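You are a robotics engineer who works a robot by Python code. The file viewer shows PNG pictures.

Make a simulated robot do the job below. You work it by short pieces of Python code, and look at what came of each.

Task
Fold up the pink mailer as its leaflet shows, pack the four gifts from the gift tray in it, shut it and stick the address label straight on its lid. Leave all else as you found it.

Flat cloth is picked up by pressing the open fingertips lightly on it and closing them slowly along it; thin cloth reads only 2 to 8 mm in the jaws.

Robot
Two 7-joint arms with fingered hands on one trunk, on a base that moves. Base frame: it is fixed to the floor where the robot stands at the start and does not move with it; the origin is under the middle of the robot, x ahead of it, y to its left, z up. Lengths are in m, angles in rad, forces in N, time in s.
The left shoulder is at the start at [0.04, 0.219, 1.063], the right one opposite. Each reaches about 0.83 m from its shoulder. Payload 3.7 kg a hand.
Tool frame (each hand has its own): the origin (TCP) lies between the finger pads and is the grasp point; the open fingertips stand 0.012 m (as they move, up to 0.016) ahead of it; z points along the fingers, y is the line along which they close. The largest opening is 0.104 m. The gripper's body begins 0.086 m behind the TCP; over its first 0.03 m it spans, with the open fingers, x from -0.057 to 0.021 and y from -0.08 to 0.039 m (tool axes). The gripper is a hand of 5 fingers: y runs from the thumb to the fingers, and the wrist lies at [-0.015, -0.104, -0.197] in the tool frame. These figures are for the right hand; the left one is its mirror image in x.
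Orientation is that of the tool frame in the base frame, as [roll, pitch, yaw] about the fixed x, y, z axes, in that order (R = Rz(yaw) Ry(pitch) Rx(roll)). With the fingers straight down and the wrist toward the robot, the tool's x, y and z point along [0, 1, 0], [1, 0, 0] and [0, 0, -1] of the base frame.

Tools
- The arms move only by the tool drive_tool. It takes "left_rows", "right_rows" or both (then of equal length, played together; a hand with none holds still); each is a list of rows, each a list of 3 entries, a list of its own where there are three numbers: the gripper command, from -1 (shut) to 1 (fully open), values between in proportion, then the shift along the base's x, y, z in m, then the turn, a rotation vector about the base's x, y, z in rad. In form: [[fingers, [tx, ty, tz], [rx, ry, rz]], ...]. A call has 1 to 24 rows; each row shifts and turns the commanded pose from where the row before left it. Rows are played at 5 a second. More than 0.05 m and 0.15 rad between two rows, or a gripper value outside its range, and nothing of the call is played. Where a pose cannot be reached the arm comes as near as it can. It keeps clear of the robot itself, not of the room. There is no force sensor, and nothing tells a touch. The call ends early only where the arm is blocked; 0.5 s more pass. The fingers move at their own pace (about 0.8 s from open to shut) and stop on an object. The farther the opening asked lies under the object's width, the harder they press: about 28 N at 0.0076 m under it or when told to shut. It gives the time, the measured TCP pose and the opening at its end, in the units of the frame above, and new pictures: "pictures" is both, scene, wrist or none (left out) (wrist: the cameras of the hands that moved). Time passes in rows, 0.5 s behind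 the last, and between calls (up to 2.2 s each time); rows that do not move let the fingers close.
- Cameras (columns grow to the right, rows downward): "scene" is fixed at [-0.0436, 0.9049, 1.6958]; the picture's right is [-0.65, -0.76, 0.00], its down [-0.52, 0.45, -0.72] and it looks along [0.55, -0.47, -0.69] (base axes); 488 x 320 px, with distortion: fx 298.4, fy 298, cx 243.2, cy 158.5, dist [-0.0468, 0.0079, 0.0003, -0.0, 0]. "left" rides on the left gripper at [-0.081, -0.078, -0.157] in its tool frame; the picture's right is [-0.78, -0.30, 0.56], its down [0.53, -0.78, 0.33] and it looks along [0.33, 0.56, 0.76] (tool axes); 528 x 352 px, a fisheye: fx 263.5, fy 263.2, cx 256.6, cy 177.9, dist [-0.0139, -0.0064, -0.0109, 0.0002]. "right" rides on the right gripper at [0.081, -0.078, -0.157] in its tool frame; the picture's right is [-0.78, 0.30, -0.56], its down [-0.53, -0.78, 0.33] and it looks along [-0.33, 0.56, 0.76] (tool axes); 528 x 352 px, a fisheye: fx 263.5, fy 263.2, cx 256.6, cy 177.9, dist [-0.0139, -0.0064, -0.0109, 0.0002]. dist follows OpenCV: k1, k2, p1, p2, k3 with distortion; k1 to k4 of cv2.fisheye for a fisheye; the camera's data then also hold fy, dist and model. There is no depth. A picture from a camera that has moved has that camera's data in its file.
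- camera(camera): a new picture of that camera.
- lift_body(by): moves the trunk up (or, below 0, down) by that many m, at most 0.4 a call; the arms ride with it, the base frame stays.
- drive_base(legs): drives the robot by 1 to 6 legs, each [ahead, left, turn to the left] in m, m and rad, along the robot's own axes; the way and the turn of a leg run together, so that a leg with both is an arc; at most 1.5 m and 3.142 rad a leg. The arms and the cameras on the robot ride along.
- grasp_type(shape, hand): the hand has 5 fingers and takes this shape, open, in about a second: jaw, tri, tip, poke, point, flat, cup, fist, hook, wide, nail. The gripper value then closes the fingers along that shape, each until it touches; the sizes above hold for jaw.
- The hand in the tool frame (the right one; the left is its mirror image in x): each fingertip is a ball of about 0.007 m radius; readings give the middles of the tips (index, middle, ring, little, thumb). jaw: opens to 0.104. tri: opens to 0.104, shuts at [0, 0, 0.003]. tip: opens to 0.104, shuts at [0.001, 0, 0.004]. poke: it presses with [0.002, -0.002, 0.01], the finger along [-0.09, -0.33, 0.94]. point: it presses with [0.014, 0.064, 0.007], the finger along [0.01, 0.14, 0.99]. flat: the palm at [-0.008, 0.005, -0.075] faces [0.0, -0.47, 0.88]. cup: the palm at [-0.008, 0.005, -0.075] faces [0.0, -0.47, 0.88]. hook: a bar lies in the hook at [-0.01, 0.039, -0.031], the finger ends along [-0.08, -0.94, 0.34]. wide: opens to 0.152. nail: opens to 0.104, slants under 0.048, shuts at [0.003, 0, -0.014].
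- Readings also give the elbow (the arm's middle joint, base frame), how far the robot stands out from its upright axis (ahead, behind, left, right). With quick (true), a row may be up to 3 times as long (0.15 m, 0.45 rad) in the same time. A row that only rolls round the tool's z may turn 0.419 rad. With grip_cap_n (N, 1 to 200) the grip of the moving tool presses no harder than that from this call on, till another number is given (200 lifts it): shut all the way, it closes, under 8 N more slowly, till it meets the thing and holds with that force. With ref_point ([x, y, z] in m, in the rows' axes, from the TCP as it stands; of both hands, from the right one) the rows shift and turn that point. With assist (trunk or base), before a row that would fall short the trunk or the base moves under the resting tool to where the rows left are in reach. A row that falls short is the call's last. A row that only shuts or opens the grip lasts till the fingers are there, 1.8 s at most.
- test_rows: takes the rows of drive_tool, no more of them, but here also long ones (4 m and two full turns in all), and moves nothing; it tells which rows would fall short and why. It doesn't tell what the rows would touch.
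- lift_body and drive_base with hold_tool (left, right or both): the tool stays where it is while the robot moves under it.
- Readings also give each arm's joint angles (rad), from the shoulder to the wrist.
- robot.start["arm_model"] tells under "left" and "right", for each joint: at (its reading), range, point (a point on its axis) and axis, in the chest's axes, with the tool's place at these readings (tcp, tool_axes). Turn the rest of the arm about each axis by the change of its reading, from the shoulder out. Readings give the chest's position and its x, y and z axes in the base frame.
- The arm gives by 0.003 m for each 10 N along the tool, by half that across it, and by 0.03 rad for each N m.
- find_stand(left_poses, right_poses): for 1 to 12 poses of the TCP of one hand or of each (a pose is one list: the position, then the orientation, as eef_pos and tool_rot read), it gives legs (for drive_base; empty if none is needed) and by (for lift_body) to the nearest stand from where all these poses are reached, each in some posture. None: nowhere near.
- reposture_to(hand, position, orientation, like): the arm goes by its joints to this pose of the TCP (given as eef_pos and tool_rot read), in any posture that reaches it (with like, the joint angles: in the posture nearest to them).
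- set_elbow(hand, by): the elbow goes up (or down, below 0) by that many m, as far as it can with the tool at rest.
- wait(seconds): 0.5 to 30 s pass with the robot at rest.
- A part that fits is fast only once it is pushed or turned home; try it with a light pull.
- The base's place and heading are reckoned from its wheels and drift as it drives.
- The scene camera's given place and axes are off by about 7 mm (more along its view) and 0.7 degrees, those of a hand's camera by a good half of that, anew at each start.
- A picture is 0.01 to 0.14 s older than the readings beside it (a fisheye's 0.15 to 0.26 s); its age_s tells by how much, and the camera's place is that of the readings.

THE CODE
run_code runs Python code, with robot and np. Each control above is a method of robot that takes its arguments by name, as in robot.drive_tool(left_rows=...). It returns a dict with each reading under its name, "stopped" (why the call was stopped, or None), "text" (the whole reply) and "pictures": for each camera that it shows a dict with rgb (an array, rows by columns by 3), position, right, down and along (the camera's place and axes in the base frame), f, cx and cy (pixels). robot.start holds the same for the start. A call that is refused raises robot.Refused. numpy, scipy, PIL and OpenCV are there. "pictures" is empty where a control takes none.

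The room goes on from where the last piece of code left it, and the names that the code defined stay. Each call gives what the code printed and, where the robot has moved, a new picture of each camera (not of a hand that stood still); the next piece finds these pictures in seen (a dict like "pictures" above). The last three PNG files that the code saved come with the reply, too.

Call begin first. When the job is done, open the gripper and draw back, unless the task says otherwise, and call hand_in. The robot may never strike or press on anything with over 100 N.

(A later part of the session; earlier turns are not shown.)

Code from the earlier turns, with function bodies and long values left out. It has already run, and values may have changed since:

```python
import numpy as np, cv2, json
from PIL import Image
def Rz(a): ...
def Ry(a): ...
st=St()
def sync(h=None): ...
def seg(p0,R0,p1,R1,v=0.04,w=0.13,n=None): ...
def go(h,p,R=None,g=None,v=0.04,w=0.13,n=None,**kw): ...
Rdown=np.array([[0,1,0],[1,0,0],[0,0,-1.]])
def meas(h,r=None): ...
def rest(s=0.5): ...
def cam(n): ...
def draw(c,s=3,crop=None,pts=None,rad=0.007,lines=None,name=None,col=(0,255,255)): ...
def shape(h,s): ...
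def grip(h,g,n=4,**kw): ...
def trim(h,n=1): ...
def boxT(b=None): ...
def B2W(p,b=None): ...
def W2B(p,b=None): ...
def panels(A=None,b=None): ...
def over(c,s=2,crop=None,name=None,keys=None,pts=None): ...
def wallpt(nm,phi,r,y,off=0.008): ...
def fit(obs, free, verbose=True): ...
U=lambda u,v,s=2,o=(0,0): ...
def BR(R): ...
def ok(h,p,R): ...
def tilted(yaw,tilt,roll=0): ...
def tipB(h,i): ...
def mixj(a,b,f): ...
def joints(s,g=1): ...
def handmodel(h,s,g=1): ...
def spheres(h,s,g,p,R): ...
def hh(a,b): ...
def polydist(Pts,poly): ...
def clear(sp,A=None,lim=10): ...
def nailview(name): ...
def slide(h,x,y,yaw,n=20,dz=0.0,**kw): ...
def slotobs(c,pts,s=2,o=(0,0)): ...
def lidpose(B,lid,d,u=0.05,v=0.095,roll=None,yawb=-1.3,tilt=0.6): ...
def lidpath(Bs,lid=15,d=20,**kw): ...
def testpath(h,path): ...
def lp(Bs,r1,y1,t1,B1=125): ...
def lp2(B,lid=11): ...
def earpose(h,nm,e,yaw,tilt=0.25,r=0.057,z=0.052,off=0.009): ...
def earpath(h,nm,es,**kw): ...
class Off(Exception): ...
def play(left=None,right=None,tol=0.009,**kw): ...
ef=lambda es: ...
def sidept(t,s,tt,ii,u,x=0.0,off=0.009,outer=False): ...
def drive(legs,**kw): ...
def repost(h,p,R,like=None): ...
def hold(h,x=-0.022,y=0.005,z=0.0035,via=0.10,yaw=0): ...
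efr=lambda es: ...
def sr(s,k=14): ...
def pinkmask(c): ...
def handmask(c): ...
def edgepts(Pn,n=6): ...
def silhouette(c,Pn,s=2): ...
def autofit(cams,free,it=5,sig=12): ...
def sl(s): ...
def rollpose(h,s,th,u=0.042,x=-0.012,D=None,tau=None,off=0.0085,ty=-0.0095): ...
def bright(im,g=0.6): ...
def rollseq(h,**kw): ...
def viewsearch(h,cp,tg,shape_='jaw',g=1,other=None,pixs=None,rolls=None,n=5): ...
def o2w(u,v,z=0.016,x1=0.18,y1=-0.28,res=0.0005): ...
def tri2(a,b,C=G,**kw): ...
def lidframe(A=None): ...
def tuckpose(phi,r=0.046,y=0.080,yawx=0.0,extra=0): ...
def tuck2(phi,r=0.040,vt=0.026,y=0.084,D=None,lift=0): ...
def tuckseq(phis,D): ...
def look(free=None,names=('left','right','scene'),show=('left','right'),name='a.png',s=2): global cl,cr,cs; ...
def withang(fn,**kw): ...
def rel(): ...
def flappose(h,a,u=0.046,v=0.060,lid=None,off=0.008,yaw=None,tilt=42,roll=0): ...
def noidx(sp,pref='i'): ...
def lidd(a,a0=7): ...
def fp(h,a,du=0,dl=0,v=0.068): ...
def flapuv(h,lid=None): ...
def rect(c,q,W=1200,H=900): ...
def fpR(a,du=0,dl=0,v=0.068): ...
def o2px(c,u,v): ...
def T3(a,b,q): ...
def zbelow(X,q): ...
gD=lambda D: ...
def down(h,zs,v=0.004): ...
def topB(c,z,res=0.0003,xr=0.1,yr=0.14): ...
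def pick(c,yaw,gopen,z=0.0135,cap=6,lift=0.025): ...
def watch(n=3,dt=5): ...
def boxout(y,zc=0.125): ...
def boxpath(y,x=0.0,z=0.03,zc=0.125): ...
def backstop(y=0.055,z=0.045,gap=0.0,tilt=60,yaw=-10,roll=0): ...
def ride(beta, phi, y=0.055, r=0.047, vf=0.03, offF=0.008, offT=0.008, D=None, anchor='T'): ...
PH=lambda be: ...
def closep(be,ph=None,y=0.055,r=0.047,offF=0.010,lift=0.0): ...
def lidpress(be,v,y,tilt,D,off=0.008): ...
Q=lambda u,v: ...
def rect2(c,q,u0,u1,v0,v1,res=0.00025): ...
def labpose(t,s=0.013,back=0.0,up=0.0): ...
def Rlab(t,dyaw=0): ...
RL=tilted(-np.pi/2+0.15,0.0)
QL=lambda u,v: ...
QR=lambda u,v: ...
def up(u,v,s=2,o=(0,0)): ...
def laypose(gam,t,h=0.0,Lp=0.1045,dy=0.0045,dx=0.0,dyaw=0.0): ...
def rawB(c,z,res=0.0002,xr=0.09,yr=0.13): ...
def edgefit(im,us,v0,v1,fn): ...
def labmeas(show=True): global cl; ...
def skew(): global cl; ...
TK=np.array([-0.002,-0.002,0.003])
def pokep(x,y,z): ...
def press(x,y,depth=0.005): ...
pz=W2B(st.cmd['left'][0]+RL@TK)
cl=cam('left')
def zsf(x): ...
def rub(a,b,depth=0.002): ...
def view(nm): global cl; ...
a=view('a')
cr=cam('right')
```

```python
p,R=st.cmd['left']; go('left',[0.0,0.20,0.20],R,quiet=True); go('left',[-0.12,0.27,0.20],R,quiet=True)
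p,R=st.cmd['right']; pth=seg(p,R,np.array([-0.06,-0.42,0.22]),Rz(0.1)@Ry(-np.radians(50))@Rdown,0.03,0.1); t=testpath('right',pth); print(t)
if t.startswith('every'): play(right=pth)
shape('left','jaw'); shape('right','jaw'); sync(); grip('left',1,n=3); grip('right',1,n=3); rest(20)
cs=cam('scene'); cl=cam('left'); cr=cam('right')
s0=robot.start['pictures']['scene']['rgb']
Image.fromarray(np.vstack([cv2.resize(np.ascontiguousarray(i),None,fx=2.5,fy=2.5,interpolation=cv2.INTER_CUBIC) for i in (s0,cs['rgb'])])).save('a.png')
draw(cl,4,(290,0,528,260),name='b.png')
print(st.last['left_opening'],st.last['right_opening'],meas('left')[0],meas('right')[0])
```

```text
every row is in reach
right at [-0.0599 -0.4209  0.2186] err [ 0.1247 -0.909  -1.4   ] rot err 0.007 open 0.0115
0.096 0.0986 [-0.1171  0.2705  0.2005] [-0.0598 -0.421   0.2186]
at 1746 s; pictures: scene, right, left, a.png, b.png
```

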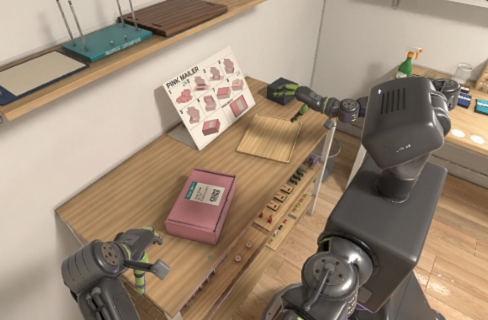

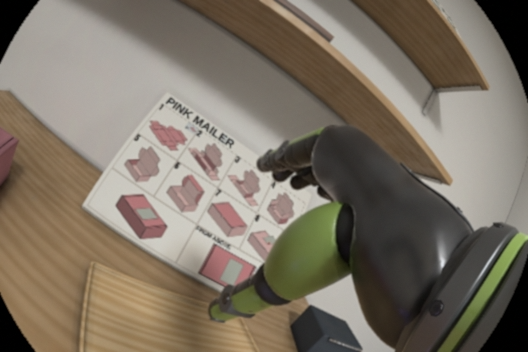

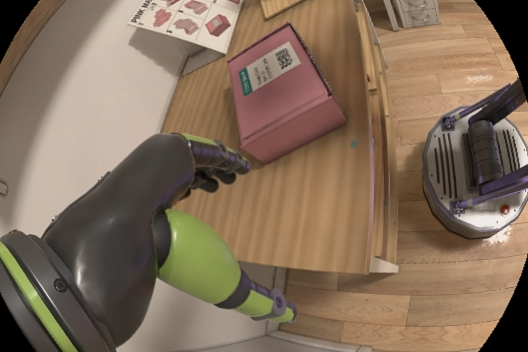

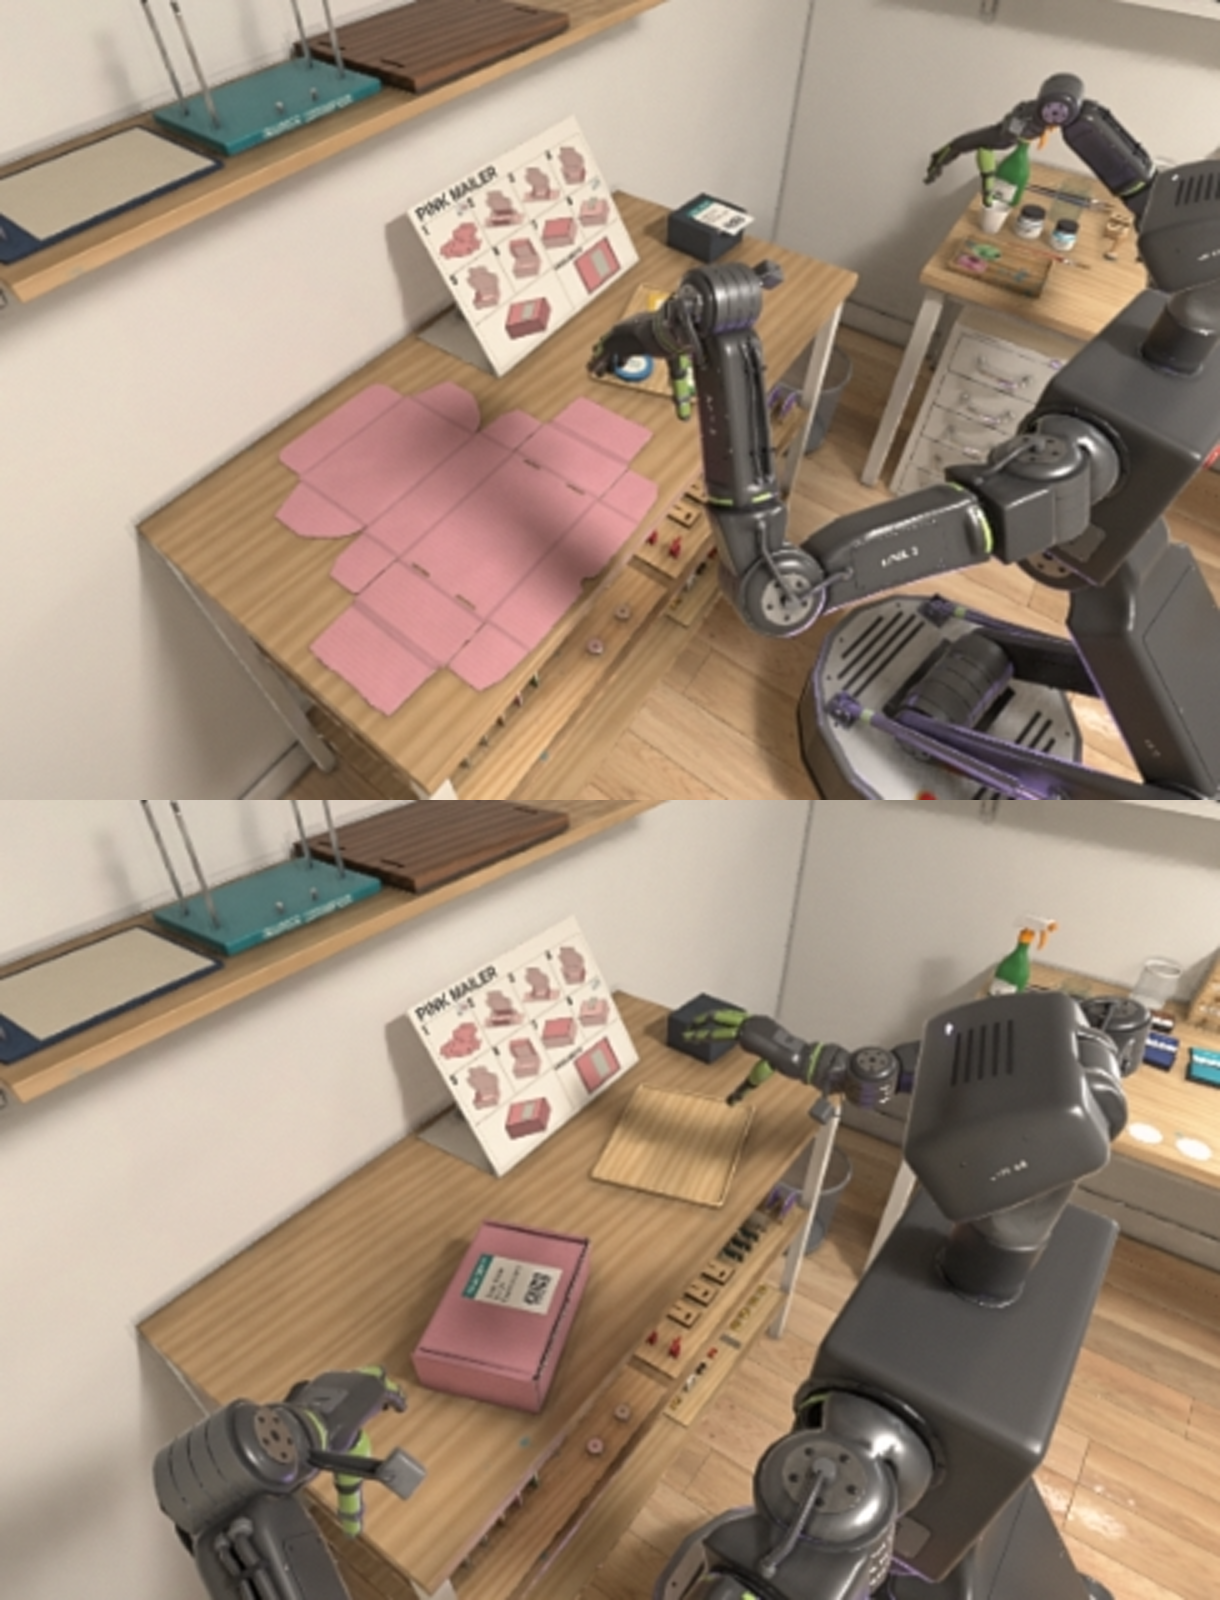

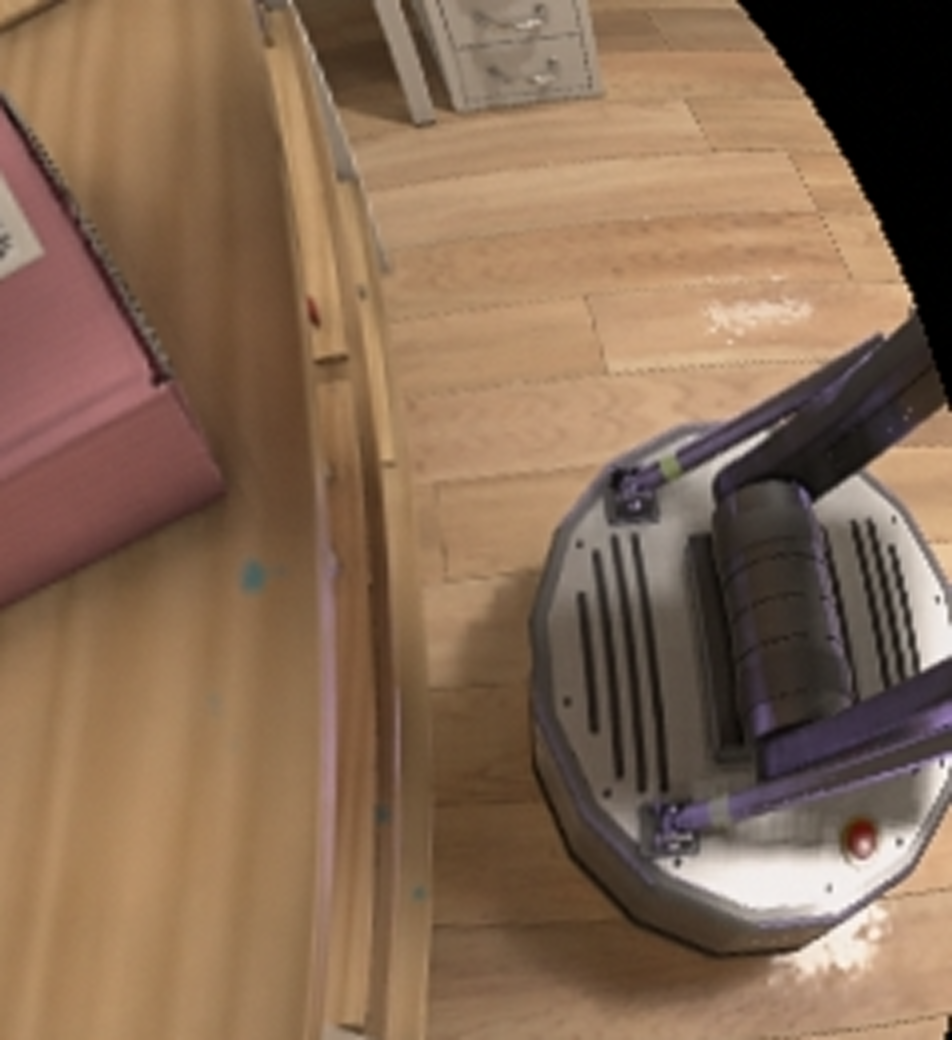

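Request:
hand_in()

```text
Handed in.
```

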